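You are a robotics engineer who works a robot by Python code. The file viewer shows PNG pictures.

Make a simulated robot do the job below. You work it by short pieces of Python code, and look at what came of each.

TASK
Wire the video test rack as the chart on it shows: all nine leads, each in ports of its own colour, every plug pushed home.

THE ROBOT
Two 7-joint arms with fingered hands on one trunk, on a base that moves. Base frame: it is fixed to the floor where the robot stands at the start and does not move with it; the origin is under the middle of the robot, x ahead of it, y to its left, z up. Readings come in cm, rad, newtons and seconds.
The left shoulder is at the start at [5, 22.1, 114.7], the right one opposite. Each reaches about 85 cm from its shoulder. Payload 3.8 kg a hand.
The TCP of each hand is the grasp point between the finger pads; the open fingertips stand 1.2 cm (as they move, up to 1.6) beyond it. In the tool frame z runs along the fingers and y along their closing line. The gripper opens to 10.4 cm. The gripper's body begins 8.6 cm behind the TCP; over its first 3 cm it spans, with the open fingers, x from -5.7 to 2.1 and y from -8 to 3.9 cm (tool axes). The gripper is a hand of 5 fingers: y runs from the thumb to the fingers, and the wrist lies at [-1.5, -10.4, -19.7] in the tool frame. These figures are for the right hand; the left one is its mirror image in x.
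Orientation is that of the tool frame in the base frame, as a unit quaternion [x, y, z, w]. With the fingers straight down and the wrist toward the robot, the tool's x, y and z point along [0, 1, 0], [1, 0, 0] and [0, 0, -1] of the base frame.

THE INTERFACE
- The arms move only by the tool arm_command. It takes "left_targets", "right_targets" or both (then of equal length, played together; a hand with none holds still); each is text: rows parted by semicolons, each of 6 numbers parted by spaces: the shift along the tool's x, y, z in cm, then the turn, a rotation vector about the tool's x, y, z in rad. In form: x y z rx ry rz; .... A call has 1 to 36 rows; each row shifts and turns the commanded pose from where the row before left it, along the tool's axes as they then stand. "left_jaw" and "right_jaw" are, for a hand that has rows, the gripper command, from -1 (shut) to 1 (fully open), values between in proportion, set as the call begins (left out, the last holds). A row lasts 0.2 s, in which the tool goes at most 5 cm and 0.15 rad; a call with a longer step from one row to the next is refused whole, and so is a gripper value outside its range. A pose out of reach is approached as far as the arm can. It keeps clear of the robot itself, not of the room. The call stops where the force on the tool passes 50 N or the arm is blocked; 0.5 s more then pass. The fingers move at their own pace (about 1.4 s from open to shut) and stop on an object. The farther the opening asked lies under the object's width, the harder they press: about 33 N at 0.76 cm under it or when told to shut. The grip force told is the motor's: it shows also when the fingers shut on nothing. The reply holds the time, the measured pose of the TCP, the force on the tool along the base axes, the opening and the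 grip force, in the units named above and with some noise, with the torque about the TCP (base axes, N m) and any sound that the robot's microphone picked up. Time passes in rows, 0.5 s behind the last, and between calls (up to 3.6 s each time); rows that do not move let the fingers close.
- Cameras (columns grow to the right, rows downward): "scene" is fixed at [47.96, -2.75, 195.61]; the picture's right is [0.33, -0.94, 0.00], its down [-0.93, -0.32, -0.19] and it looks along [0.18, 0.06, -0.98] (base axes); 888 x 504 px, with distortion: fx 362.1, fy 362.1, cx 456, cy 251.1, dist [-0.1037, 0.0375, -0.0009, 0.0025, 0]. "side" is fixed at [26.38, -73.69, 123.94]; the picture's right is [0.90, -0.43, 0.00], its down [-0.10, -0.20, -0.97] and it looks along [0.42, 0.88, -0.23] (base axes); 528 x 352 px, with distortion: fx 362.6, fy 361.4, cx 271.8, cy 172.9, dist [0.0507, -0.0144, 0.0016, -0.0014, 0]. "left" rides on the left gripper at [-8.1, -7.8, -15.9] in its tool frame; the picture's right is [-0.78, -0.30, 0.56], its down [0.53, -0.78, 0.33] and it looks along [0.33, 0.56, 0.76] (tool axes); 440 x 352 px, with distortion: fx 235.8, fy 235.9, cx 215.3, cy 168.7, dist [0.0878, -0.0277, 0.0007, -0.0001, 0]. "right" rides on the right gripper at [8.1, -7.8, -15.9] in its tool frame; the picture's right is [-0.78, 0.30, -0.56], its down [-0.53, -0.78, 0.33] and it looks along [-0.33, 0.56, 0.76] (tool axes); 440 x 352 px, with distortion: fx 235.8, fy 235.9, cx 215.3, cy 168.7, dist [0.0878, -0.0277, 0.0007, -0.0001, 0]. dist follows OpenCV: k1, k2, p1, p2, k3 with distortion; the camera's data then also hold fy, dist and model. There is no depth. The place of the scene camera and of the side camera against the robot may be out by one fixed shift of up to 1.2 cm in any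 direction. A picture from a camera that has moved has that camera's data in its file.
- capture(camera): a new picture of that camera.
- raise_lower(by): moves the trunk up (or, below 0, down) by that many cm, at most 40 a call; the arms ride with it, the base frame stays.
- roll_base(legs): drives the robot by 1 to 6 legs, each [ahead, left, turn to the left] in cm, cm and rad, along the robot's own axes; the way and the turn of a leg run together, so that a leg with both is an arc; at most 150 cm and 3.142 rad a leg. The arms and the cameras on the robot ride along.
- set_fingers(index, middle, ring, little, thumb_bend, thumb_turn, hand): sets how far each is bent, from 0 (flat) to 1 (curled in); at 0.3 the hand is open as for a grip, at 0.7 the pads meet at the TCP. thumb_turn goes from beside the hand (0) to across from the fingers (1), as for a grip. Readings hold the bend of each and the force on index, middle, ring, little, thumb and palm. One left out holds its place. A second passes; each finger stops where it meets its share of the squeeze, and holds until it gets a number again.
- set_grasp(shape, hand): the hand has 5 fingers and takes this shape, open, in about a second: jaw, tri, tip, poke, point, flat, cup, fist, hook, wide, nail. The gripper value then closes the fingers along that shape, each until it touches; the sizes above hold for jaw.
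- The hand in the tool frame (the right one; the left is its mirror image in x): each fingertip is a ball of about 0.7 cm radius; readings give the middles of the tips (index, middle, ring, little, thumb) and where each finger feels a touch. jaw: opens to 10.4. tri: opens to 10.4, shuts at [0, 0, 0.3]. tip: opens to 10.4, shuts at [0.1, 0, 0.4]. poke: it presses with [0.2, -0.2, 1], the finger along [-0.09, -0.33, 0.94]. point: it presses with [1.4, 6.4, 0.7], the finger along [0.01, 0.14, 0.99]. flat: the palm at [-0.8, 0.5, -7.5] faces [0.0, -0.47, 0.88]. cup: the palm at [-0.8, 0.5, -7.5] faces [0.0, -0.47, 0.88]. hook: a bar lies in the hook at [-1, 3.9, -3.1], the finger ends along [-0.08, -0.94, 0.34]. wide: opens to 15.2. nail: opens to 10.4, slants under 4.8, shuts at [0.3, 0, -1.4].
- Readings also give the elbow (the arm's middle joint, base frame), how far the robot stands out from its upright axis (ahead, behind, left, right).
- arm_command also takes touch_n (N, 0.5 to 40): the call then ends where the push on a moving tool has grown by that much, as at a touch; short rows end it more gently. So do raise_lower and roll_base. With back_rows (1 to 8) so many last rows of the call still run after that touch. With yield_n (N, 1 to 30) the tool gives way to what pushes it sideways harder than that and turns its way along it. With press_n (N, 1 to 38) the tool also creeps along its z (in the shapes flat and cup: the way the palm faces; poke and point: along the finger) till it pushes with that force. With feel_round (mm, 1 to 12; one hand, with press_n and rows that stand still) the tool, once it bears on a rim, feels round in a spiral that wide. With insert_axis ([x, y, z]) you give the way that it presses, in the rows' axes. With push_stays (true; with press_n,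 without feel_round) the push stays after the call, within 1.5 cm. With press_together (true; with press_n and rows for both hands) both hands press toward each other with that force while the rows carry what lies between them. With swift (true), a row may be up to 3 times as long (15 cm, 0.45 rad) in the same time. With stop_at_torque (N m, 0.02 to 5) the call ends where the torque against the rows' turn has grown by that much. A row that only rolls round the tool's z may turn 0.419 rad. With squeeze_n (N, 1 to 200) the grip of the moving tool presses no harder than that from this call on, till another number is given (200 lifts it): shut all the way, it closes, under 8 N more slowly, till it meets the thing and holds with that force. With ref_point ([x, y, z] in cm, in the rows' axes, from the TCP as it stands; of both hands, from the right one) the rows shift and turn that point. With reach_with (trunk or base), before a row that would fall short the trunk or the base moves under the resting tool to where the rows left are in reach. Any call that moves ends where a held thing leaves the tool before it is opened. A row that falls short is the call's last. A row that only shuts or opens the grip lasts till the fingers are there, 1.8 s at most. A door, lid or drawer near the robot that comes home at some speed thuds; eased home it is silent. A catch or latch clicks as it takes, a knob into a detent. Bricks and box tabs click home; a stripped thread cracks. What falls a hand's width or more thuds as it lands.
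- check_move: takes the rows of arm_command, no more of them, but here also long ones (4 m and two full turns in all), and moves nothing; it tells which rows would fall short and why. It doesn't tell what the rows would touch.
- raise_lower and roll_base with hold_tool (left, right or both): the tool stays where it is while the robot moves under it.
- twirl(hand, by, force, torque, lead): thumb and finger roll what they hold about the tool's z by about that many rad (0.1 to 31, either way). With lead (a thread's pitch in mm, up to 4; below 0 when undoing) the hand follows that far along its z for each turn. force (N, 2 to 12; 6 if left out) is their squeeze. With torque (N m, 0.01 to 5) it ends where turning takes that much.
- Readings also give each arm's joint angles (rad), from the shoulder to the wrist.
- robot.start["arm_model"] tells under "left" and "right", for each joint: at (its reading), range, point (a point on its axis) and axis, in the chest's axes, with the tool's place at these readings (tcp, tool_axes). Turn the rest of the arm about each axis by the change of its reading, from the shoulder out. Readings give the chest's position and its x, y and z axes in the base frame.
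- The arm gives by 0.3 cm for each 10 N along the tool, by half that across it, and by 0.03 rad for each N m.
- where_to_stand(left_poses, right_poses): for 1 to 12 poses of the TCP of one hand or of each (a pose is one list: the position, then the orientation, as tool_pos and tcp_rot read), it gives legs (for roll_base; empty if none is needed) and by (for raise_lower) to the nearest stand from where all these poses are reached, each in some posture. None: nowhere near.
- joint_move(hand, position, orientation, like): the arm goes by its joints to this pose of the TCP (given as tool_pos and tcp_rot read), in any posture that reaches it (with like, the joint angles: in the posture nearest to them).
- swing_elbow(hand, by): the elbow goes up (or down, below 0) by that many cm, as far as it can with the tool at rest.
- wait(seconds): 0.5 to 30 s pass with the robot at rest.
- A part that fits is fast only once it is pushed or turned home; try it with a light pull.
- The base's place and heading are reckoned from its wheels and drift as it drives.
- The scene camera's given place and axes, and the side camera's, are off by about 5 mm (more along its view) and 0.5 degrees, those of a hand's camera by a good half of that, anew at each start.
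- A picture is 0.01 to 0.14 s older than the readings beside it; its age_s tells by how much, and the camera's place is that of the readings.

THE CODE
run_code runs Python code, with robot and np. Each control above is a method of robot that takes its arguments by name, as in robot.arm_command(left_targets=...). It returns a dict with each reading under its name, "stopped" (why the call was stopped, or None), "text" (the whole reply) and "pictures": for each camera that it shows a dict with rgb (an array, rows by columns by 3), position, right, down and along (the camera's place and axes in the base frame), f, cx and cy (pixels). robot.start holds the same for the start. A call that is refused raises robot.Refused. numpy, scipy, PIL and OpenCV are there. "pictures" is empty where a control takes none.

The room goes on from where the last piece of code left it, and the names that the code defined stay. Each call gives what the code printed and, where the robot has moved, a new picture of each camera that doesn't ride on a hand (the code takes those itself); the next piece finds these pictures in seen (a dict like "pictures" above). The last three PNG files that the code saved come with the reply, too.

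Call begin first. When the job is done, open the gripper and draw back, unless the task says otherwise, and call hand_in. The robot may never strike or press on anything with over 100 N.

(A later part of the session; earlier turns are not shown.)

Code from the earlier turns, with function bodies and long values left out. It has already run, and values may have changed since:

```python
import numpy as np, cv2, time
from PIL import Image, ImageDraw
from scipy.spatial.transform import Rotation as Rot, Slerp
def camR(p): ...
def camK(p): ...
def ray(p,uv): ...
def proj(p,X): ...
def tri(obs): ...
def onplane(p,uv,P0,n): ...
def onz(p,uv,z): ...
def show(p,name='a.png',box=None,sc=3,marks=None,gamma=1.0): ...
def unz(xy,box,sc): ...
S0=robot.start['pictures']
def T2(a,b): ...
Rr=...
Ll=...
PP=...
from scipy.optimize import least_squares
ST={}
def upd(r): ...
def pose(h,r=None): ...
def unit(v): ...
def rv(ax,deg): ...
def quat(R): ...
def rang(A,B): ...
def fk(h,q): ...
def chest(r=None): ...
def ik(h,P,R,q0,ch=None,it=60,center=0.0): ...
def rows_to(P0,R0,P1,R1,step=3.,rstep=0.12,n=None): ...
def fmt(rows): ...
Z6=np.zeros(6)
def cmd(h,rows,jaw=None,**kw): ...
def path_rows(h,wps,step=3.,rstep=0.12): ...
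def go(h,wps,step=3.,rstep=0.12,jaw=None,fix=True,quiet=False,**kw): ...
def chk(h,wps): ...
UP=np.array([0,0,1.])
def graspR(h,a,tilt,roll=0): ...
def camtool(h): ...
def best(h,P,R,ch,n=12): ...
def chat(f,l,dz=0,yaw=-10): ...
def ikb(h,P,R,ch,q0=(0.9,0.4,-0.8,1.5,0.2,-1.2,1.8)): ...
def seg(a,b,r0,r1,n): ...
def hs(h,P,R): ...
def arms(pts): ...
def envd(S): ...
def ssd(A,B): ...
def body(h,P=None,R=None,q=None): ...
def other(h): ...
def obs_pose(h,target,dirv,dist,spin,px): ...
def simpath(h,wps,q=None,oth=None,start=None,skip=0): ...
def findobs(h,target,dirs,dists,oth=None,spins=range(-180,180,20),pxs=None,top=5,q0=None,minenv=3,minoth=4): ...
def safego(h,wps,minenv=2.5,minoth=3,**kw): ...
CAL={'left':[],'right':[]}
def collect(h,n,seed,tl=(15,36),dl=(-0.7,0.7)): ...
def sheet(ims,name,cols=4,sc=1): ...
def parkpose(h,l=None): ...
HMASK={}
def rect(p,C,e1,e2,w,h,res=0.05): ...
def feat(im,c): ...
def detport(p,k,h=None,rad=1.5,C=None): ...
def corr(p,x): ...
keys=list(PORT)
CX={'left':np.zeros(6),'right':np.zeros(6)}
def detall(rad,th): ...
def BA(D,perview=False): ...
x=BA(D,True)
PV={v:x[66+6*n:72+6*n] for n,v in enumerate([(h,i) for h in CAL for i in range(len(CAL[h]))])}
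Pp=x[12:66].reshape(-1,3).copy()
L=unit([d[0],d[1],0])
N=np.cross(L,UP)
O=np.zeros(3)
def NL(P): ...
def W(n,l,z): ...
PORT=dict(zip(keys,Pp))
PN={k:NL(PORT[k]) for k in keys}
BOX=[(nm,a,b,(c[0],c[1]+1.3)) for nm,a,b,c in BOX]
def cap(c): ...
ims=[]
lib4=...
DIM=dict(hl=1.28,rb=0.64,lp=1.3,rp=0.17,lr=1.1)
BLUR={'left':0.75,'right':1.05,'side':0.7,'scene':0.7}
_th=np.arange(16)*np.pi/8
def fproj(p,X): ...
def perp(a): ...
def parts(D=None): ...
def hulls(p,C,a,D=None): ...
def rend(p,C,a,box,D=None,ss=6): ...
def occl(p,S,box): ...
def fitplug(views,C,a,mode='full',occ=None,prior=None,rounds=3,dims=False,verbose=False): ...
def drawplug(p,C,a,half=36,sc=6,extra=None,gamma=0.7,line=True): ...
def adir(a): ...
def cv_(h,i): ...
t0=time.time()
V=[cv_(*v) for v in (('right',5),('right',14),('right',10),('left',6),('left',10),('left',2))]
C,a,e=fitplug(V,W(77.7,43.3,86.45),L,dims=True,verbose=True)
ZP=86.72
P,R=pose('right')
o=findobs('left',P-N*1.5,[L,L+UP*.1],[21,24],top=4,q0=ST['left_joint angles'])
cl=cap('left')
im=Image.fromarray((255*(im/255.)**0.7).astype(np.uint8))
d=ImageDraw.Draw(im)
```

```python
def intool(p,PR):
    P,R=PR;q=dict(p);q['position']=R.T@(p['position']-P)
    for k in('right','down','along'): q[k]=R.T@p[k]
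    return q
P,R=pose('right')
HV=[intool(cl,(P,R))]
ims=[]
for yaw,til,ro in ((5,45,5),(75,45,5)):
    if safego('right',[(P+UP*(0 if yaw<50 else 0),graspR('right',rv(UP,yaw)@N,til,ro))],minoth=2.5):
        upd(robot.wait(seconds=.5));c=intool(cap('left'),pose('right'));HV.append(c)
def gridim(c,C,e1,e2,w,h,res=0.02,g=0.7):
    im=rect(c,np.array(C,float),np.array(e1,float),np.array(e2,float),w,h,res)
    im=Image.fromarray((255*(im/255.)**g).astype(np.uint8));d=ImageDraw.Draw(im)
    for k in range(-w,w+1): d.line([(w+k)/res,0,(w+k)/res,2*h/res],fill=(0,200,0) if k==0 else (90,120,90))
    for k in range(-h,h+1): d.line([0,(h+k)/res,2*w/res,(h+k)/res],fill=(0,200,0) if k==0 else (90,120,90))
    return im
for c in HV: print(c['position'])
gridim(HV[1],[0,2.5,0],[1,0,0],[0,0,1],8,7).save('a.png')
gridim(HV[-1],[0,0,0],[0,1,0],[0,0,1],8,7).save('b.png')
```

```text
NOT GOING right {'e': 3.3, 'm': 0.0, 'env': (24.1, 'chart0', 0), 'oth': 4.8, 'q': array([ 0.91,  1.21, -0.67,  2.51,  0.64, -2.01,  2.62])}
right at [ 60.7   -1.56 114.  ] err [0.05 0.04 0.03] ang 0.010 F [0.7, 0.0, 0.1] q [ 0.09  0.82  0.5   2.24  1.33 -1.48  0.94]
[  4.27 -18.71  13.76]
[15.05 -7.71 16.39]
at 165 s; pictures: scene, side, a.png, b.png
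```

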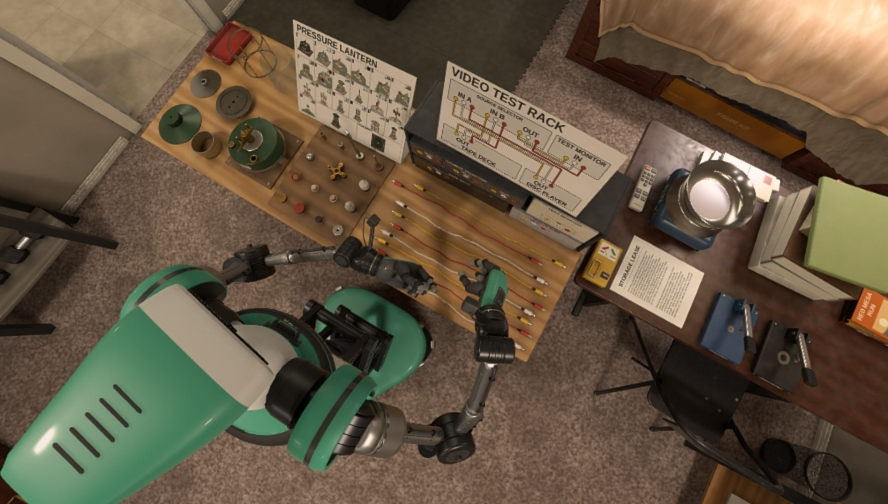

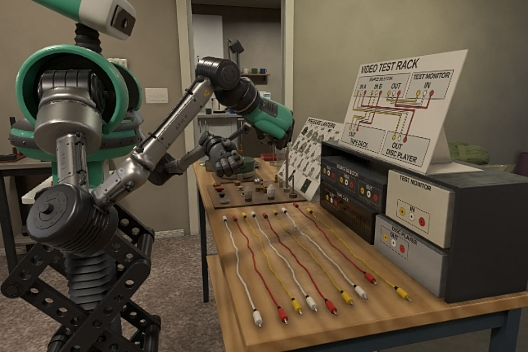

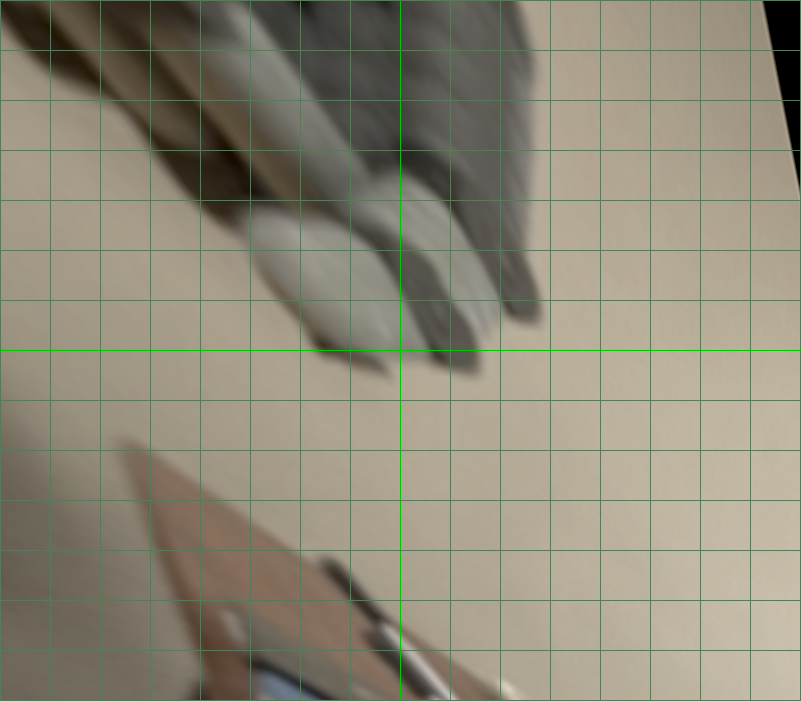

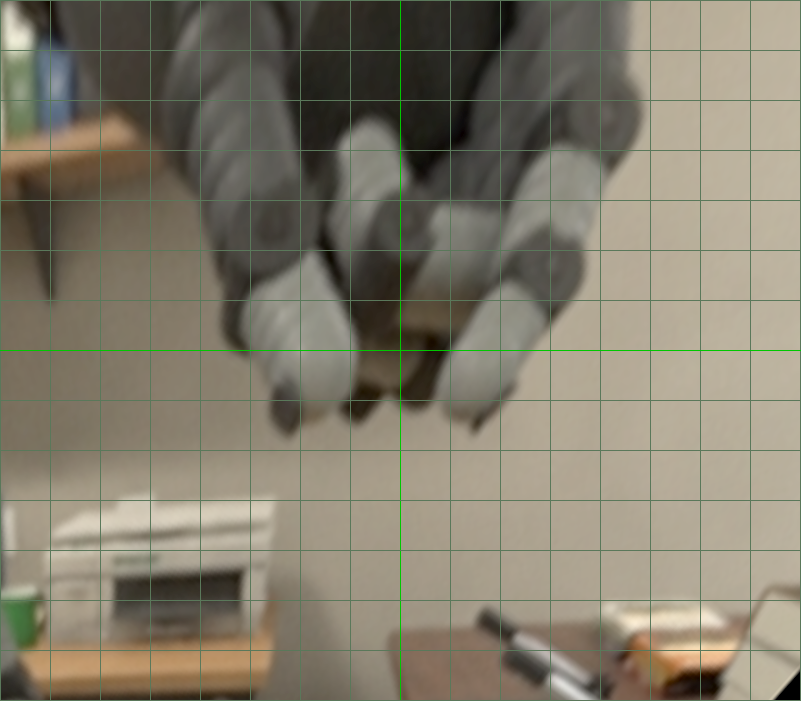

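```python
HS=np.vstack([seg([0,1.6,.35],[.3,2.95,-1.45],.72,.75,3),seg([.3,2.95,-1.45],[.6,4.2,-3.9],.75,.9,3),seg([.6,4.2,-3.9],[1,2.8,-7.5],.95,1.3,3),
 seg([0,-1.7,.3],[.1,-2.7,-2.2],.8,1.0,3),seg([.1,-2.7,-2.2],[.5,-3.6,-9],1.0,1.9,4),
 seg([-.9,2.3,-2.2],[-4.1,2.0,-4.4],1.0,1.0,4),seg([-1,-.3,-4.7],[-3.8,-.8,-6.2],.9,.9,3),
 seg([-.2,2,-7.3],[-3.6,2,-8],2.1,2.1,3),seg([-1.5,0,-9.5],[-1.5,-5,-12.5],3.7,3.9,3),seg([-1.5,-5,-12.5],[-1.5,-10.4,-19.7],3.9,4.3,4),
 seg([8.3,-8.2,-16.4],[8.6,-8.6,-17.],1.9,1.9,2),seg([7,-8.3,-16.6],[2,-8,-16],1.0,1.0,3)])
BOX=[b for b in BOX if b[0] not in('table','rack')]+[('table',(46,125),(-19,140),(0,86.1)),('rack',(85.6,115),(-17.6,43.1),(80,108.5))]
TILT=36
safego('left',[(W(58,50,114),None),(W(60,62,116),graspR('left',N*.8-L*.6,45,20))])
q=np.array(ST['right_joint angles'])
Rg=graspR('right',L,TILT)
print('grasp',simpath('right',[(W(72,30,98),Rg),(W(79.76,35.6,90),Rg),(W(79.76,35.6,87.3),Rg)]))
for ro in (0,20,35,50):
    Ri=graspR('right',N,TILT,ro)
    s=simpath('right',[(W(72,30,98),Rg),(W(79.76,35.6,94),Rg),(W(78,35.7,94),Ri),(W(83.8,35.7,90.9),Ri)]);print(ro,s)
Ri=graspR('right',N,TILT,40);Pi=W(83,35.7,90.9)
s=simpath('right',[(W(72,30,98),Rg),(W(78,35.7,94),Ri),(Pi,Ri)])
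oth=np.vstack([body('right',Pi,Ri,s['q']),body('right',Pi-N*6,Ri,s['q'])])
o=findobs('left',PORT['TY']-N*1.5,[L*.8-N*.6+UP*.35,L*.9-N*.45+UP*.6,L*.6-N*.8+UP*.3],[26,30],oth=oth,top=8,q0=ST['left_joint angles'],pxs=[(290,150),(320,120)],minenv=2.5,minoth=3)
```

```text
NOT GOING left {'e': 0.0, 'm': 0.04, 'env': (1.6, 'lantern', 38), 'oth': 8.7, 'q': array([-0.11,  1.39,  0.54,  2.47,  1.23, -1.4 ,  2.14])}
grasp {'e': 0.0, 'm': 0.27, 'env': (0.2, 'table', 9), 'oth': -1.6, 'q': array([ 0.78,  0.36, -0.84,  1.26,  0.83, -0.73,  0.75])}
0 {'e': 0.0, 'm': 0.01, 'env': (-2.3, 'tall', 31), 'oth': -6.9, 'q': array([ 1.08, -0.39, -0.68,  0.45, -0.48, -1.49,  2.51])}
20 {'e': 0.0, 'm': 0.17, 'env': (0.7, 'rack', 6), 'oth': -5.4, 'q': array([ 0.89, -0.23, -0.56,  0.91, -0.31, -1.5 ,  2.44])}
35 {'e': 0.0, 'm': 0.24, 'env': (0.7, 'rack', 6), 'oth': -5.5, 'q': array([ 0.8 , -0.16, -0.46,  1.08, -0.13, -1.43,  2.42])}
50 {'e': 0.0, 'm': 0.27, 'env': (0.7, 'rack', 6), 'oth': -5.1, 'q': array([ 0.73, -0.11, -0.37,  1.18,  0.07, -1.34,  2.4 ])}
at 165 s; pictures: none, as the robot has not moved
```

```python
show(S0['scene'],'a.png',box=(140,10,440,260),sc=4)
show(S0['side'],'b.png',box=(190,110,340,220),sc=7)
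```

```text
at 165 s; pictures: a.png, b.png
```

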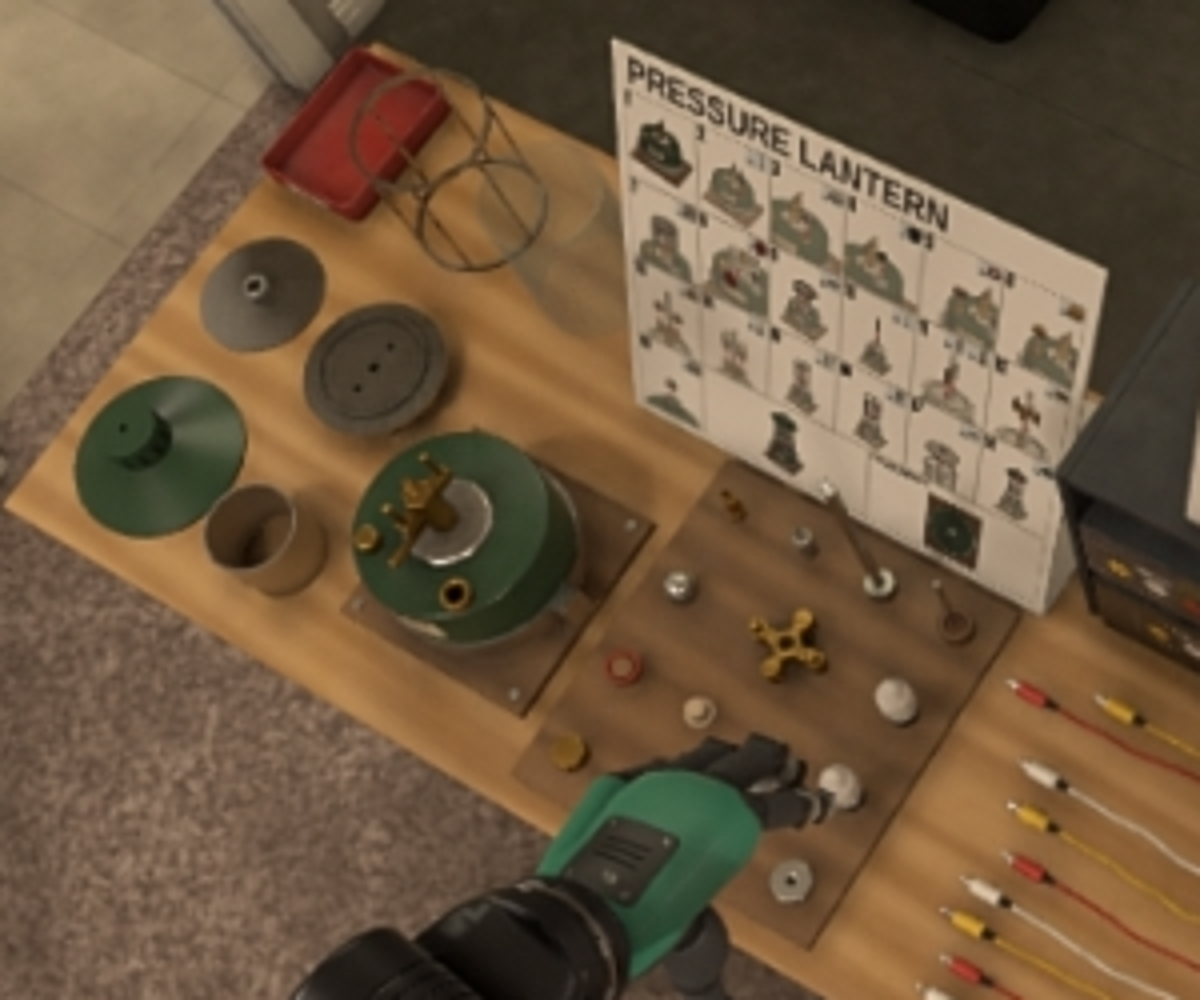

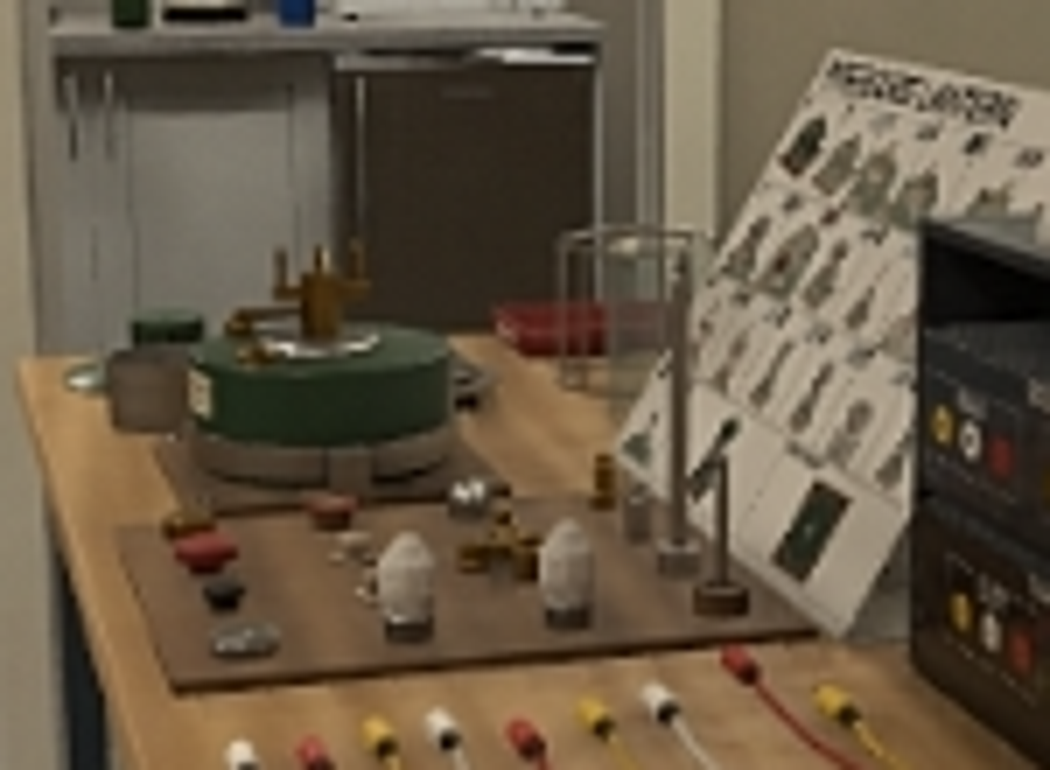

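```python
# correct the fixed cameras with the ports (scene clicks and side detection) and the table height
def fitcam(p,X,uv,w=(0.8,0.8,1.2,0.01,0.01,0.01)):
    def res(x): return np.r_[(proj(corr(p,x),np.array(X))-np.array(uv)).ravel()/0.4,x/np.array(w)]
    s=least_squares(res,np.zeros(6));print('rms',s.fun[:-6].std()*.4,s.x[:3],np.degrees(s.x[3:]));return s.x
X=[PORT[k] for k in PP]+[W(79.76+.18,36.15-.0,ZP)][:0]
pl9=W(79.76,36.15,ZP);pl8=W(77.48,43.04,ZP)
CX['scene']=fitcam(S0['scene'],[PORT[k] for k in PP]+[pl9,pl8],[unz(PP[k][0],(360,40),4) for k in PP]+[unz(Ll[8][0],(360,40),4),unz(Ll[7][0],(360,40),4)])
CX['side']=fitcam(S0['side'],[PORT[k] for k in PP]+[pl9,pl8],[unz(PP[k][1],(200,40),4) for k in PP]+[unz(Ll[8][1],(200,40),4),unz(Ll[7][1],(200,40),4)])
SC=corr(S0['scene'],CX['scene']);SD=corr(S0['side'],CX['side'])
def T3(a,b):
    X,e=tri([(SC,unz(a,(140,10),4)),(SD,unz(b,(190,110),7))]);return NL(X),e
for nm,a,b in [('rod top',(827,488),(680,255)),('rod base',(879,584),(680,555)),('rod2 top',(936,583),(723,455)),('rod2 base',(955,627),(721,598)),('mantle1',(896,692),(567,522)),('mantle2',(836,778),(407,535)),('burner',(410,487),(320,248)),('lchart top L',(615,40),(833,50)),('lchart bot R',(1043,612),(843,638)),('board fr',(808,947),(175,690))]:
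    print(nm,T3(a,b))
PL={}
for i in range(9):
    for side,lst in(('L',Ll),('R',Rr)):
        X,e=tri([(SC,unz(lst[i][0],(360,40),4)),(SD,unz(lst[i][1],(200,40),4))]);PL[side+str(i+1)]=NL(X)
print(PL)
```

```text
rms 0.2434121259503515 [-0.73 -0.05 -0.97] [-0.15 -0.62  0.42]
rms 0.20517510038339926 [ 0.19 -0.83  0.11] [-0.14  0.22  0.25]
rod top (array([ 78.9 ,  58.04, 104.5 ]), [0.07, 0.07])
rod base (array([79.34, 58.75, 87.9 ]), [0.07, 0.07])
rod2 top (array([79.3 , 51.41, 95.18]), [0.02, 0.02])
rod2 base (array([79.22, 51.33, 87.59]), [0.05, 0.05])
mantle1 (array([70.89, 50.46, 92.45]), [0.08, 0.08])
mantle2 (array([62.82, 50.84, 92.22]), [0.07, 0.07])
burner (array([ 65.03,  88.55, 100.93]), [0.02, 0.02])
lchart top L (array([ 98.52,  87.27, 112.84]), [0.03, 0.03])
lchart bot R (array([84.04, 46.09, 86.66]), [0.06, 0.06])
board fr (array([50.93, 47.81, 86.2 ]), [0.05, 0.05])
{'L1': array([52.45, 36.21, 86.66]), 'R1': array([ 51.13, -13.65,  86.88]), 'L2': array([55.52, 35.85, 86.65]), 'R2': array([ 55.47, -14.2 ,  86.76]), 'L3': array([58.72, 37.67, 86.7 ]), 'R3': array([ 58.78, -12.43,  86.48]), 'L4': array([61.59, 37.75, 86.82]), 'R4': array([ 61.62, -12.14,  86.54]), 'L5': array([64.94, 35.89, 86.73]), 'R5': array([ 64.45, -14.17,  86.67]), 'L6': array([68.7 , 37.75, 86.67]), 'R6': array([ 68.57, -12.34,  86.67]), 'L7': array([72.04, 38.7 , 86.66]), 'R7': array([ 71.97, -11.25,  86.82]), 'L8': array([77.47, 43.18, 86.68]), 'R8': array([76.54, -7.01, 86.81]), 'L9': array([79.68, 36.22, 86.81]), 'R9': array([ 79.28, -13.9 ,  86.94])}
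at 165 s; pictures: none, as the robot has not moved
```

```python
BOX=[b for b in BOX if b[0] not in('parts','tall','lantern','lchart','lchart2')]+[('parts',(50,84),(47,78),(80,90)),('mantle',(61,72.5),(49,52.5),(80,92.6)),('rod2',(77.8,80.8),(50,53),(80,95.4)),('rod',(77.6,80.8),(56.8,60.2),(80,104.8)),
 ('lantern',(55,75),(78,98),(80,97)),('burner',(60,70),(84,93),(80,102)),('lrest',(48,100),(98,140),(80,100)),('lch0',(83.8,110),(45.8,89),(80,93)),('lch1',(87,110),(45.8,89),(93,100)),('lch2',(91,110),(45.8,89),(100,106)),('lch3',(94,110),(45.8,89),(106,113))]
safego('left',[(W(60,50,114),None),(W(64,62,118),graspR('left',N*.8-L*.6,45,20))])
Ri=graspR('right',N,TILT,40);Pi=W(83,35.7,90.9)
s=simpath('right',[(W(72,30,98),Rg),(W(78,35.7,94),Ri),(Pi,Ri)])
oth=np.vstack([body('right',Pi,Ri,s['q']),body('right',Pi-N*5,Ri,s['q'])])
o=findobs('left',PORT['TY']-N*1.5,[L*.8-N*.6+UP*.4,L*.9-N*.45+UP*.6,L*.6-N*.8+UP*.35,L*1-N*.3+UP*.8,L*.8-N*.6+UP*.65],[28,32],oth=oth,top=8,q0=ST['left_joint angles'],pxs=[(290,150),(340,130)],minenv=2.5,minoth=3)
```

```text
left at [ 73.52  50.4  118.05] err [-0.04  0.11  0.05] ang 0.008 F [-0.4, -0.6, -0.2] q [ 0.1   1.72  0.26  2.32  1.36 -1.14  2.2 ]
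{'s': 6.270358779140928, 'm': 0.08, 'env': (4.6, 'rod', 11), 'oth': 6.3, 'dv': array([-0.69,  0.73,  0.35]), 'di': 32, 'sp': 80, 'px': (340, 130), 'P': array([ 85.88,  34.71, 103.19]), 'q': array([-1.07,  2.4 ,  0.56,  1.84, -1.06, -0.64,  2.06])}
{'s': 5.126190076725716, 'm': 0.04, 'env': (3.7, 'rod', 14), 'oth': 5.8, 'dv': array([-0.46,  0.89,  0.4 ]), 'di': 32, 'sp': 100, 'px': (340, 130), 'P': array([ 87.73,  32.51, 105.55]), 'q': array([-1.04,  2.53,  0.49,  1.56, -1.87, -0.68,  2.57])}
{'s': 4.51242447745973, 'm': 0.04, 'env': (3.1, 'rod2', 9), 'oth': 5.2, 'dv': array([-0.69,  0.73,  0.35]), 'di': 32, 'sp': 80, 'px': (290, 150), 'P': array([85.1 , 33.22, 99.84]), 'q': array([-1.12,  2.43,  0.61,  1.76, -1.22, -0.44,  2.26])}
at 171 s; pictures: scene, side
```

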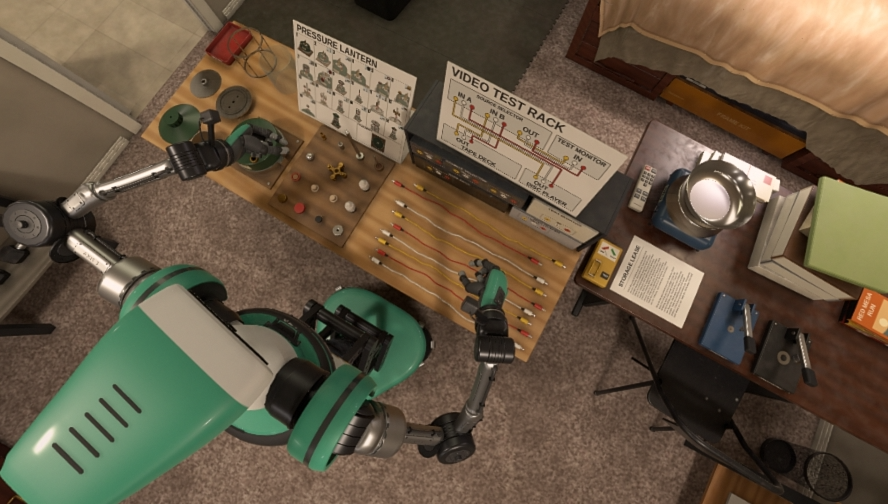

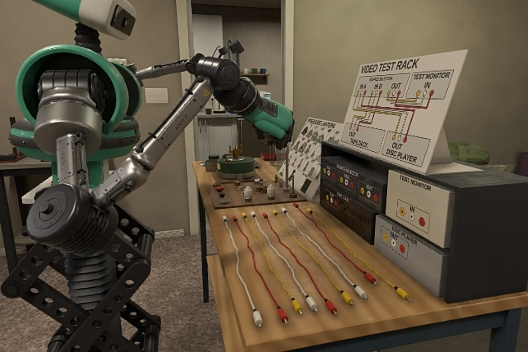

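```python
lib5 = r'''
def relocal(p,h,ks=None,sp=0.08,sa=0.002,th=0.8,rad=0.8,verbose=False):
    """refine a hand picture's place against the ports that it shows"""
    D=[(k,detport(p,k,h,rad)) for k in (ks or [k for k in PORT if k not in USED])];D=[(k,d) for k,d in D if d and d[1]>th]
    if not D: return p,0
    X=np.array([PORT[k] for k,d in D]);uv=np.array([d[0] for k,d in D])
    def res(x): return np.r_[(fproj(corr(p,x),X)-uv).ravel()/0.12,x[:3]/sp,x[3:]/sa]
    s=least_squares(res,np.zeros(6),loss='soft_l1',x_scale=[.1]*3+[.002]*3)
    if verbose: print('reloc',h,[k for k,d in D],s.x[:3],np.degrees(s.x[3:]),'rms %.2f'%(s.fun[:-6].std()*.12))
    return corr(p,s.x),len(D)
USED=set()
def camtool_pose(p,h):
    """tool pose that goes with a (corrected) camera record"""
    ct,cA=CT[h];R=camR(p).T@cA;return p['position']-R@ct,R
def fingers(h,P,R,r=None):
    r=r or ST;ft=np.array(r[h+'_fingertips']);s=1 if h=='right' else -1
    i,t=ft[0],ft[4];m=np.array([s,1,1])
    S=np.vstack([seg(i,i+m*[.3,1.35,-1.8],.78,.85,4),seg(i+m*[.3,1.35,-1.8],i+m*[.6,2.6,-4.2],.85,1,4),seg(t,t+m*[.1,-1,-2.5],.92,1.08,4),seg(t+m*[.1,-1,-2.5],m*[.5,-3.6,-9],1.08,2.1,7)])
    return np.c_[S[:,:3]@R.T+P,S[:,3]]
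def still(t=0.5): return upd(robot.wait(seconds=t))
'''
open('/workdir/lib5.py','w').write(lib5); exec(lib5)
CT={}
for h in CAL:
    A=[];Q=[]
    for p in CAL[h]:
        P,R=p['tool'];pc=corr(p,CX[h]);A.append(R.T@(pc['position']-P));Q.append(camR(pc)@R)
    CT[h]=(np.median(A,0),Rot.from_matrix(np.array(Q)).mean().as_matrix());print(h,CT[h][0],np.std(A,0))
CAMT=CT
C=W(79.76,36.15,ZP);a=rv(UP,89.2)@N
Rg=graspR('right',a,TILT)
def gpose(C,a,back=0.35,dz=0.2):
    # the middle between the tips lies 0.35 along the tool's z
    return C-a*back+UP*dz-Rg[:,2]*0.35
r=safego('right',[(W(70,28,100),Rg),(gpose(C,a)+UP*4-N*1.5,Rg)],minenv=1.5,jaw=-0.6)
still();c=cap('right');c2,n=relocal(c,'right',verbose=True)
C1,a1,e=fitplug([c],C,a,'table');print(NL(C1),adir(a1),e)
C2,a2,e=fitplug([c2],C,a,'table');print(NL(C2),adir(a2),e)
print(ST['right_fingertips'],ST['right_opening'],NL(camtool_pose(c2,'right')[0]),NL(pose('right')[0]))
show(c,'a.png',sc=2.5,marks=fproj(c,fingers('right',*pose('right'))[:,:3]),gamma=.7)
```

```text
left [ -7.8   -7.92 -15.57] [0.08 0.11 0.07]
right [  8.04  -7.72 -16.21] [0.13 0.12 0.13]
right at [83.31 21.86 91.32] err [0.17 0.   0.12] ang 0.006 F [-0.4, 0.2, 0.1] q [ 0.66  0.29 -0.59  1.43  0.67 -0.94  0.72]
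reloc right ['AY', 'AW', 'AR', 'BY'] [-0.1  -0.08  0.01] [-0.04  0.06  0.03] rms 0.03
[79.8  36.03 86.72] [90.95  0.  ] 0.02354616703957835
[79.87 36.18 86.72] [91.02  0.  ] 0.023458529496679464
[[0.1, 1.78, 0.41], [-0.93, -0.37, -4.64], [-2.49, -0.71, -5.52], [-3.75, -0.85, -6.22], [0.02, -1.71, 0.39]] 2.1 [78.48 35.63 91.35] [78.4  35.63 91.31]
at 175 s; pictures: scene, side, a.png
```

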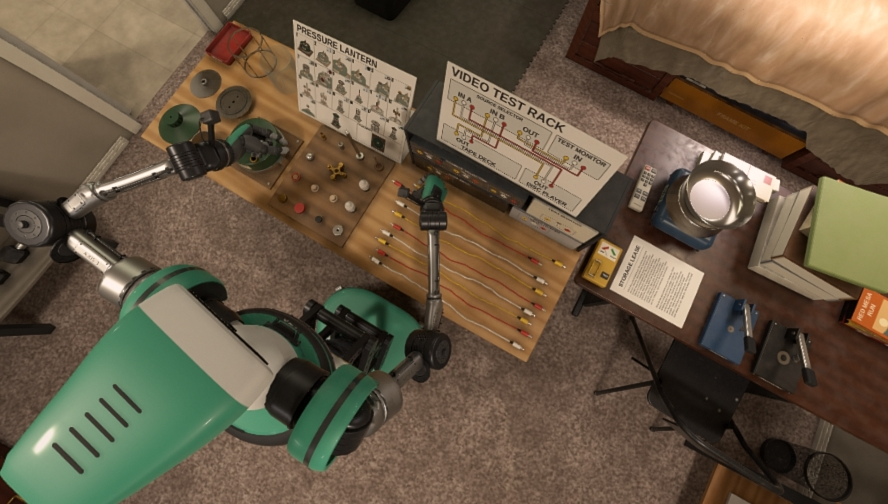

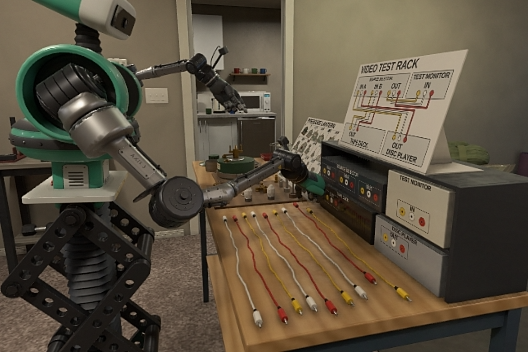

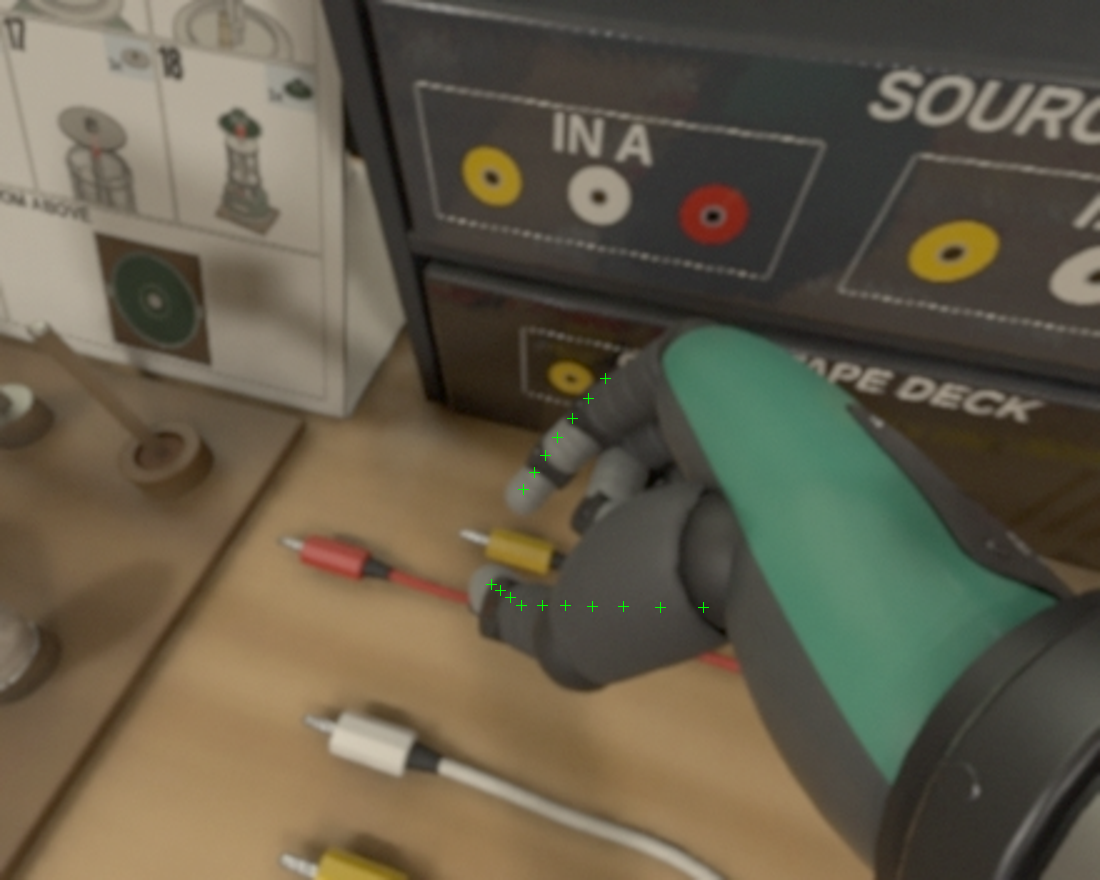

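```python
C=(C1+C2)/2;a=rv(UP,90)@N;Rg=graspR('right',a,TILT);G=gpose(C,a)
r=go('right',[(G+UP*1.5,Rg)],step=1,touch_n=4)
if not r['stopped']:
    r=go('right',[(G-UP*0.3,Rg)],step=0.2,touch_n=2.5,fix=False)
print(r['text'][:300]);print(NL(pose('right')[0]),NL(G),r['right_finger forces'],r['right_ft_force'],r['right_fingertips'])
print([k for k in r if 'touch' in k])
still();c=cap('right');P,R=pose('right');print(NL(np.array(ST['right_fingertips'])@R.T+P),ST['right_mean force'])
drawplug(c,C,a,50,7).save('a.png')
```

```text
right at [84.73 21.52 88.77] err [ 0.03 -0.03  0.07] ang 0.004 F [-0.8, 0.1, 0.3] q [ 0.69  0.25 -0.6   1.29  0.71 -0.85  0.64]
STOPPED right stopped in row 10 (right hand): the force on the tool changed by as much as was asked; the commanded pose now lies on the row's line, as far along as the tool got
right at [84.74 21.66 87.23] err [0.04 0.11 0.33] ang 0.006 F [0.4, -0.7, 0.3] q [ 0.68  0.24 -0.61  1.24  0.73 -0.82  0.59]
t: 180.5
left_tool_pos: [73.52, 50.43, 118.04]
left_tcp_rot: [0.298, 0.862, -0.295, 0.285]
left_ft_force: [-0.1, 0.6, 0.2]
left_torque: [-0.02, 0.01, 0.02]
left_opening: 1.48
left_gripper_force: 0.0
left_shape: tip
left_bend: [0.64, 0.93, 0.95, 0.96, 0.65, 1.0]
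left_finger forces: [0.1, 0.1, 0.0, 0.
[79.86 35.67 87.23] [79.84 35.55 87.2 ] [0.0, 0.0, 0.1, 0.0, 0.9, 0.0] [0.4, -0.7, 0.3] [[0.1, 1.78, 0.41], [-0.93, -0.37, -4.64], [-2.49, -0.71, -5.52], [-3.75, -0.85, -6.22], [0.07, -1.86, 0.23]]
['right_touch']
[[81.81 36.02 87.05]
 [79.67 32.21 90.53]
 [79.34 30.43 90.33]
 [79.2  29.   90.15]
 [78.26 35.89 87.11]] [0.49, 0.04, 1.81]
at 181 s; pictures: scene, side, a.png
```

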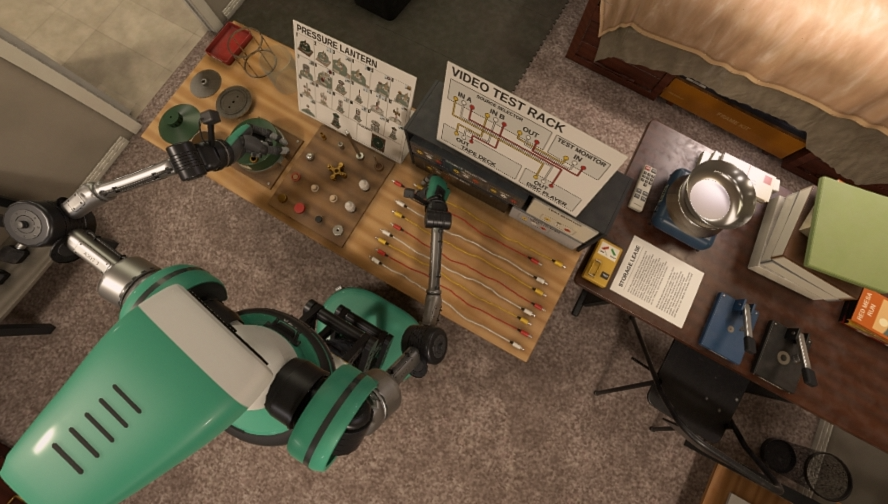

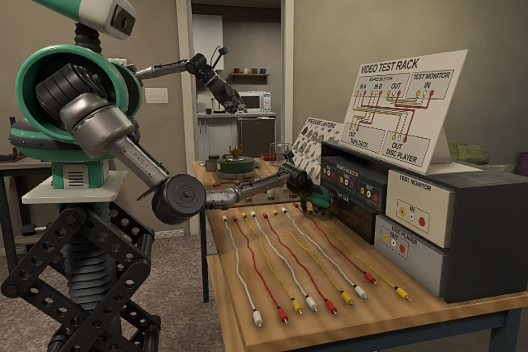

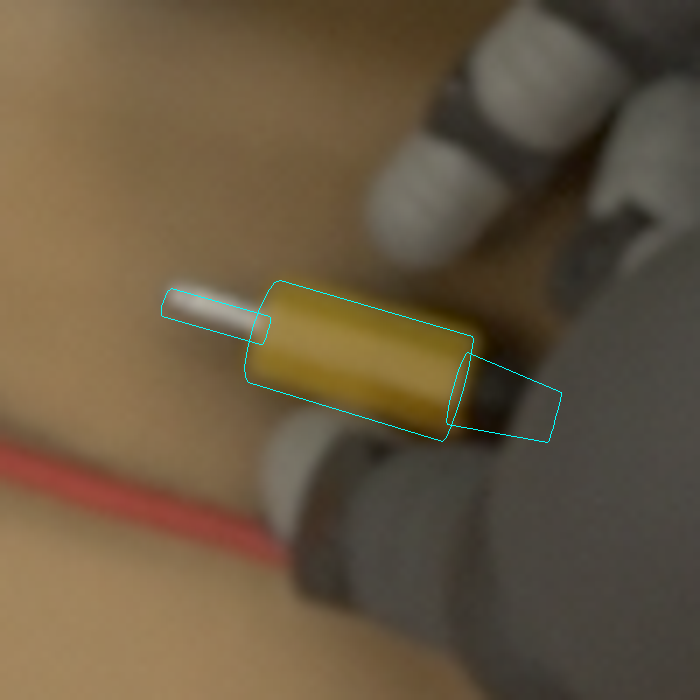

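```python
print(ST['right_touch'])
P,R=pose('right')
r=cmd('right',rows_to(P,R,P-UP*0.15,R,0.1)+[Z6]*3);print(NL(pose('right')[0]),r['right_finger forces'],r['right_mean force'],r['right_touch'])
r=cmd('right',[Z6]*2,jaw=-1);print(NL(pose('right')[0]),r['right_finger forces'],r['right_mean force'],r['right_touch'],r['right_opening'],r['right_gripper_force'],r['right_fingertips'])
c0=cap('right')
P,R=pose('right')
r=go('right',[(P+UP*3-N*1,R)],step=0.8);still();r=ST
print(r['right_finger forces'],r['right_mean force'],r['right_touch'],r['right_opening'],r['right_gripper_force'],r['right_fingertips'])
c=cap('right');P1,R1=pose('right')
Ct=R.T@(C-P);at=R.T@a
sheet([drawplug(c0,C,a,42,6),drawplug(c,P1+R1@Ct,R1@at,42,6)],'a.png');print(Ct,at)
```

```text
[None, None, None, None, [-0.59, -1.92, 1.25]]
[80.03 35.6  87.04] [3.3, 0.1, 0.0, 0.0, 4.2, 0.0] [0.22, 0.42, 2.73] [[0.13, 0.39, 0.37], None, None, None, [-0.12, -0.82, 0.4]]
[80.   35.6  87.24] [5.1, 0.0, 0.1, 0.1, 5.0, 0.1] [-0.51, -0.38, 3.45] [[0.02, 0.63, 0.72], None, None, None, [0.01, -0.75, 0.58]] 0.25 29.2 [[0.1, 1.04, 0.53], [-0.89, -0.32, -4.74], [-2.49, -0.7, -5.59], [-3.57, -0.74, -6.31], [0.15, -1.16, 0.41]]
STOPPED right stopped in row 4 (right hand): the held thing left the tool; the commanded pose is now the measured one
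right at [84.32 21.68 88.85] err [ 0.44 -0.06 -1.39] ang 0.003 F [0.0, 0.2, -0.2] q [ 0.67  0.26 -0.6   1.31  0.71 -0.86  0.64]
Traceback (most recent call last):
  File "code27", line 9, in <module>
    print(r['right_finger forces'],r['right_mean force'],r['right_touch'],r['right_opening'],r['right_gripper_force'],r['right_fingertips'])
                                                         ~^^^^^^^^^^^^^^^
KeyError: 'right_touch'
at 185 s; pictures: scene, side
```

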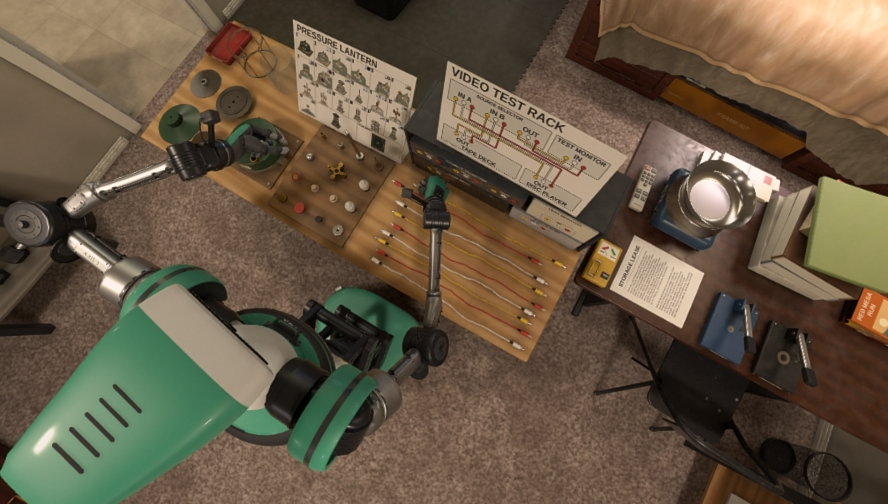

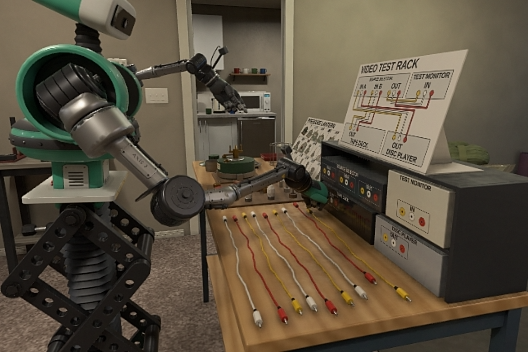

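```python
print(ST['text'][ST['text'].find('right_tool_pos'):][:900])
c=cap('right')
sheet([drawplug(c0,C,a,42,6),drawplug(c,C,a,42,6)],'a.png')
```

```text
right_tool_pos: [84.33, 21.68, 88.83]
right_tcp_rot: [0.726, 0.615, 0.236, -0.198]
right_ft_force: [1.0, -0.1, -0.3]
right_mean force: [0.31, -0.27, 0.32]
right_torque: [0.0, -0.01, -0.03]
right_opening: 0.01
right_gripper_force: 33.1
right_shape: tip
right_bend: [0.69, 0.98, 0.99, 1.0, 0.7, 1.0]
right_finger forces: [0.0, 0.0, 0.0, 0.0, 0.0, 0.1]
right_fingertips: [[0.26, 0.5, 0.45], [-0.79, -0.39, -5.42], [-2.5, -0.69, -6.26], [-3.62, -0.69, -6.67], [-0.29, 0.02, 0.09]]
right_joint angles: [0.672, 0.258, -0.599, 1.312, 0.714, -0.864, 0.634]
right_elbow: [39.9, 2.34, 101.3]
trunk travel left (down, up): [-31.0, 14.7]
robot x, y, heading: [24.22, 33.38, -0.176]
stands out: [65.6, 36.5, 58.1, 35.5]
chest position: [22.87, 33.76, 123.88]
chest axes: [[0.983, -0.1742, -0.0584], [0.1745, 0.9847, -0.0001], [0.0575, -0.0101, 0.9983]]
at 185 s; pictures: a.png
```

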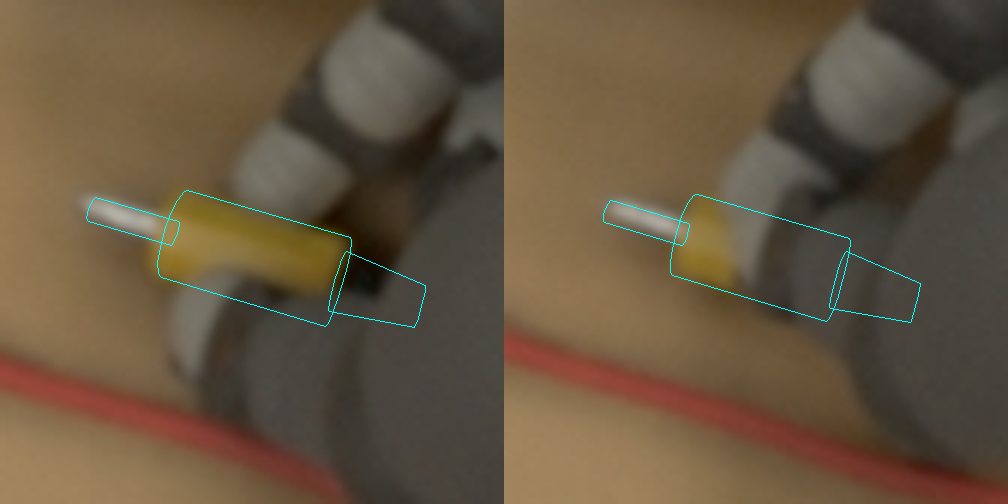

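```python
def rep(h,tag=''):
    r=ST;P,R=pose(h);ft=np.array(r[h+'_fingertips'])[[0,4]];t=r.get(h+'_touch')
    print(tag,'tcp',NL(P),'F',NL(np.array(r.get(h+'_mean force',r[h+'_ft_force']))+O),'ff',r[h+'_finger forces'],'op',r[h+'_opening'],'gf',r[h+'_gripper_force'],'tips',ft.ravel(),'z',(ft@R.T+P)[:,2],'touch',t and [x for x in t if x],r['stopped'] or '')
cmd('right',[Z6]*2,jaw=-0.58);still();c=cap('right')
C,a1,e=fitplug([c],C,a,'table',occ=[fingers('right',*pose('right'))]);print(NL(C),adir(a1),e)
G=gpose(C,a)
r=go('right',[(G+UP*0.8,Rg)],step=0.6,touch_n=4);rep('right')
r=go('right',[(G-UP*0.4,Rg)],step=0.15,touch_n=2.5,fix=False);rep('right','touch')
dn=[float(x) for x in pose('right')[1].T@(-UP)]
r=cmd('right',[Z6]*4,press_n=4,insert_axis=dn);rep('right','press')
r=cmd('right',[Z6]*6,jaw=-1,squeeze_n=5,press_n=4,insert_axis=dn);rep('right','shut')
c0=cap('right');P,R=pose('right')
r=cmd('right',rows_to(P,R,P+UP*2.4-N*0.5,R,0.4)+[Z6]*3);rep('right','lift')
c=cap('right');P1,R1=pose('right')
Ct=R.T@(C-P);at=R.T@a
sheet([drawplug(c0,C,a,42,6),drawplug(c,P1+R1@Ct,R1@at,42,6)],'a.png');print(Ct,at)
```

```text
[79.87 36.04 86.72] [88.44  0.  ] 0.07865754190536645
right at [84.81 21.5  87.94] err [ 0.1   0.03 -0.06] ang 0.004 F [0.8, -0.9, -0.7] q [ 0.68  0.25 -0.6   1.27  0.72 -0.84  0.62]
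 tcp [79.96 35.52 87.94] F [ 0.94 -0.75 -0.7 ] ff [0.0, 0.0, 0.1, 0.0, 0.0, 0.0] op 2.14 gf 0.1 tips [ 0.04  1.75  0.46  0.04 -1.9   0.23] z [87.59 87.78] touch None 
STOPPED right stopped in row 7 (right hand): the force on the tool changed by as much as was asked; the commanded pose now lies on the row's line, as far along as the tool got
right at [84.65 21.28 87.39] err [-0.06 -0.19  0.59] ang 0.008 F [0.0, 1.1, 0.5] q [ 0.68  0.25 -0.6   1.25  0.73 -0.83  0.59]
touch tcp [79.84 35.28 87.39] F [-0.19  1.08  0.5 ] ff [0.0, 0.1, 0.0, 0.0, 0.0, 0.1] op 2.15 gf 0.1 tips [ 0.04  1.75  0.46  0.04 -1.9   0.23] z [87.04 87.23] touch None stopped in row 7 (right hand): the force on the tool changed by as much as was asked; the commanded pose now lies on the row's line, as far along as the tool got
press tcp [79.88 35.28 87.34] F [ 0.35 -0.6   3.11] ff [0.0, 0.0, 0.0, 0.0, 0.0, 0.1] op 2.38 gf 0.1 tips [ 0.04  1.75  0.46  0.07 -1.91  0.23] z [86.99 87.2 ] touch None 
shut tcp [79.83 35.28 87.34] F [-0.55 -0.19  4.05] ff [5.5, 0.1, 0.0, 0.0, 7.0, 0.0] op 0.16 gf 5.0 tips [ 0.1   0.87  0.46  0.12 -1.3   0.41] z [87.03 87.07] touch [[0.01, 0.3, 0.65], [-0.05, -0.87, 0.64]] 
lift tcp [79.28 35.33 89.41] F [-0.16 -0.13  0.18] ff [3.7, 0.1, 0.0, 0.0, 3.7, 0.0] op 0.42 gf 2.9 tips [ 0.1   0.87  0.46  0.04 -1.33  0.28] z [89.1 89.2] touch [[0.0, 0.32, 0.59], [-0.08, -0.82, 0.53]] 
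[0.25 0.04 0.95] [0.81 0.01 0.58]
at 196 s; pictures: scene, side, a.png
```

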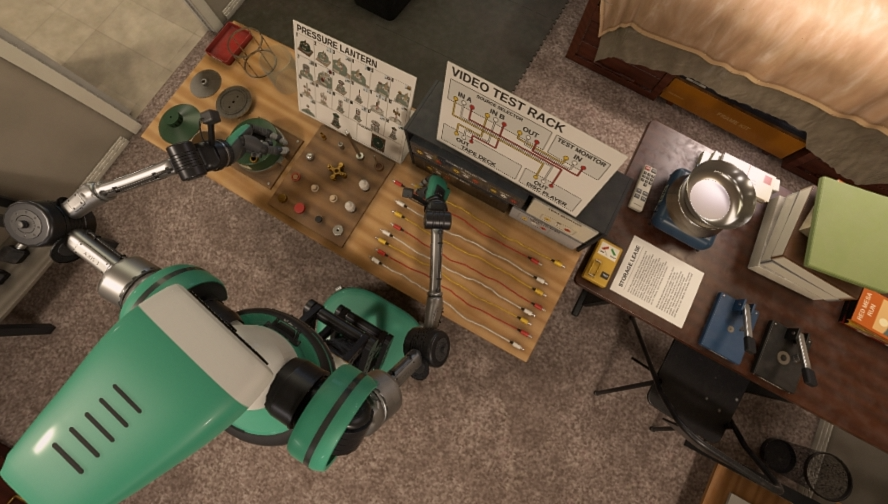

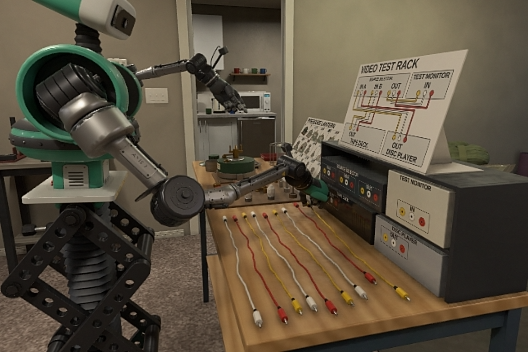

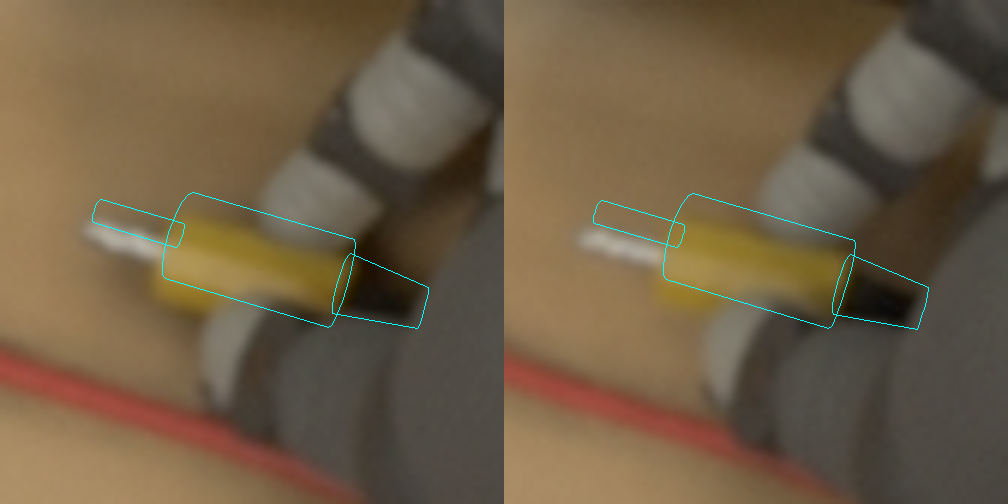

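```python
P,R=pose('right')
r=go('right',[(W(77,33,93),Rg)],step=1,fix=False);still();rep('right')
c0=cap('right');P0,R0=pose('right')
Ri=graspR('right',N,TILT,30)
r=safego('right',[(W(77,31,95),Ri)],step=1,rstep=0.08,fix=False);still();rep('right')
c=cap('right');P1,R1=pose('right')
Ct=np.array([.25,-.25,.95])
sheet([drawplug(c0,P0+R0@Ct,R0@at,42,6,line=False),drawplug(c,P1+R1@Ct,R1@at,42,6,line=False)],'a.png')
show(c,'b.png',sc=2,gamma=.7)
```

```text
right at [81.54 19.61 93.07] err [0.07 0.1  0.07] ang 0.008 F [1.1, -0.4, -0.2] q [ 0.62  0.36 -0.54  1.54  0.73 -0.99  0.7 ]
 tcp [77.01 33.05 93.2 ] F [-0.03 -0.06  0.27] ff [3.7, 0.1, 0.0, 0.0, 3.5, 0.1] op 0.55 gf 2.9 tips [ 0.1   0.87  0.46  0.32 -1.26  0.35] z [92.89 93.11] touch [[0.02, 0.43, 0.5], [0.06, -0.87, 0.53]] 
right at [81.15 17.45 94.99] err [ 0.02 -0.09 -0.01] ang 0.009 F [-0.1, 0.2, -0.7] q [ 0.7   0.12 -0.66  1.57  0.02 -1.74  2.5 ]
 tcp [77.05 30.91 95.01] F [ 0.24  0.26 -0.15] ff [3.2, 0.1, 0.0, 0.0, 3.2, 0.1] op 0.38 gf 2.9 tips [ 0.1   0.87  0.46  0.12 -1.28  0.3 ] z [94.31 95.49] touch [[-0.02, 0.33, 0.61], [-0.01, -0.71, 0.51]]
at 204 s; pictures: scene, side, a.png, b.png
```

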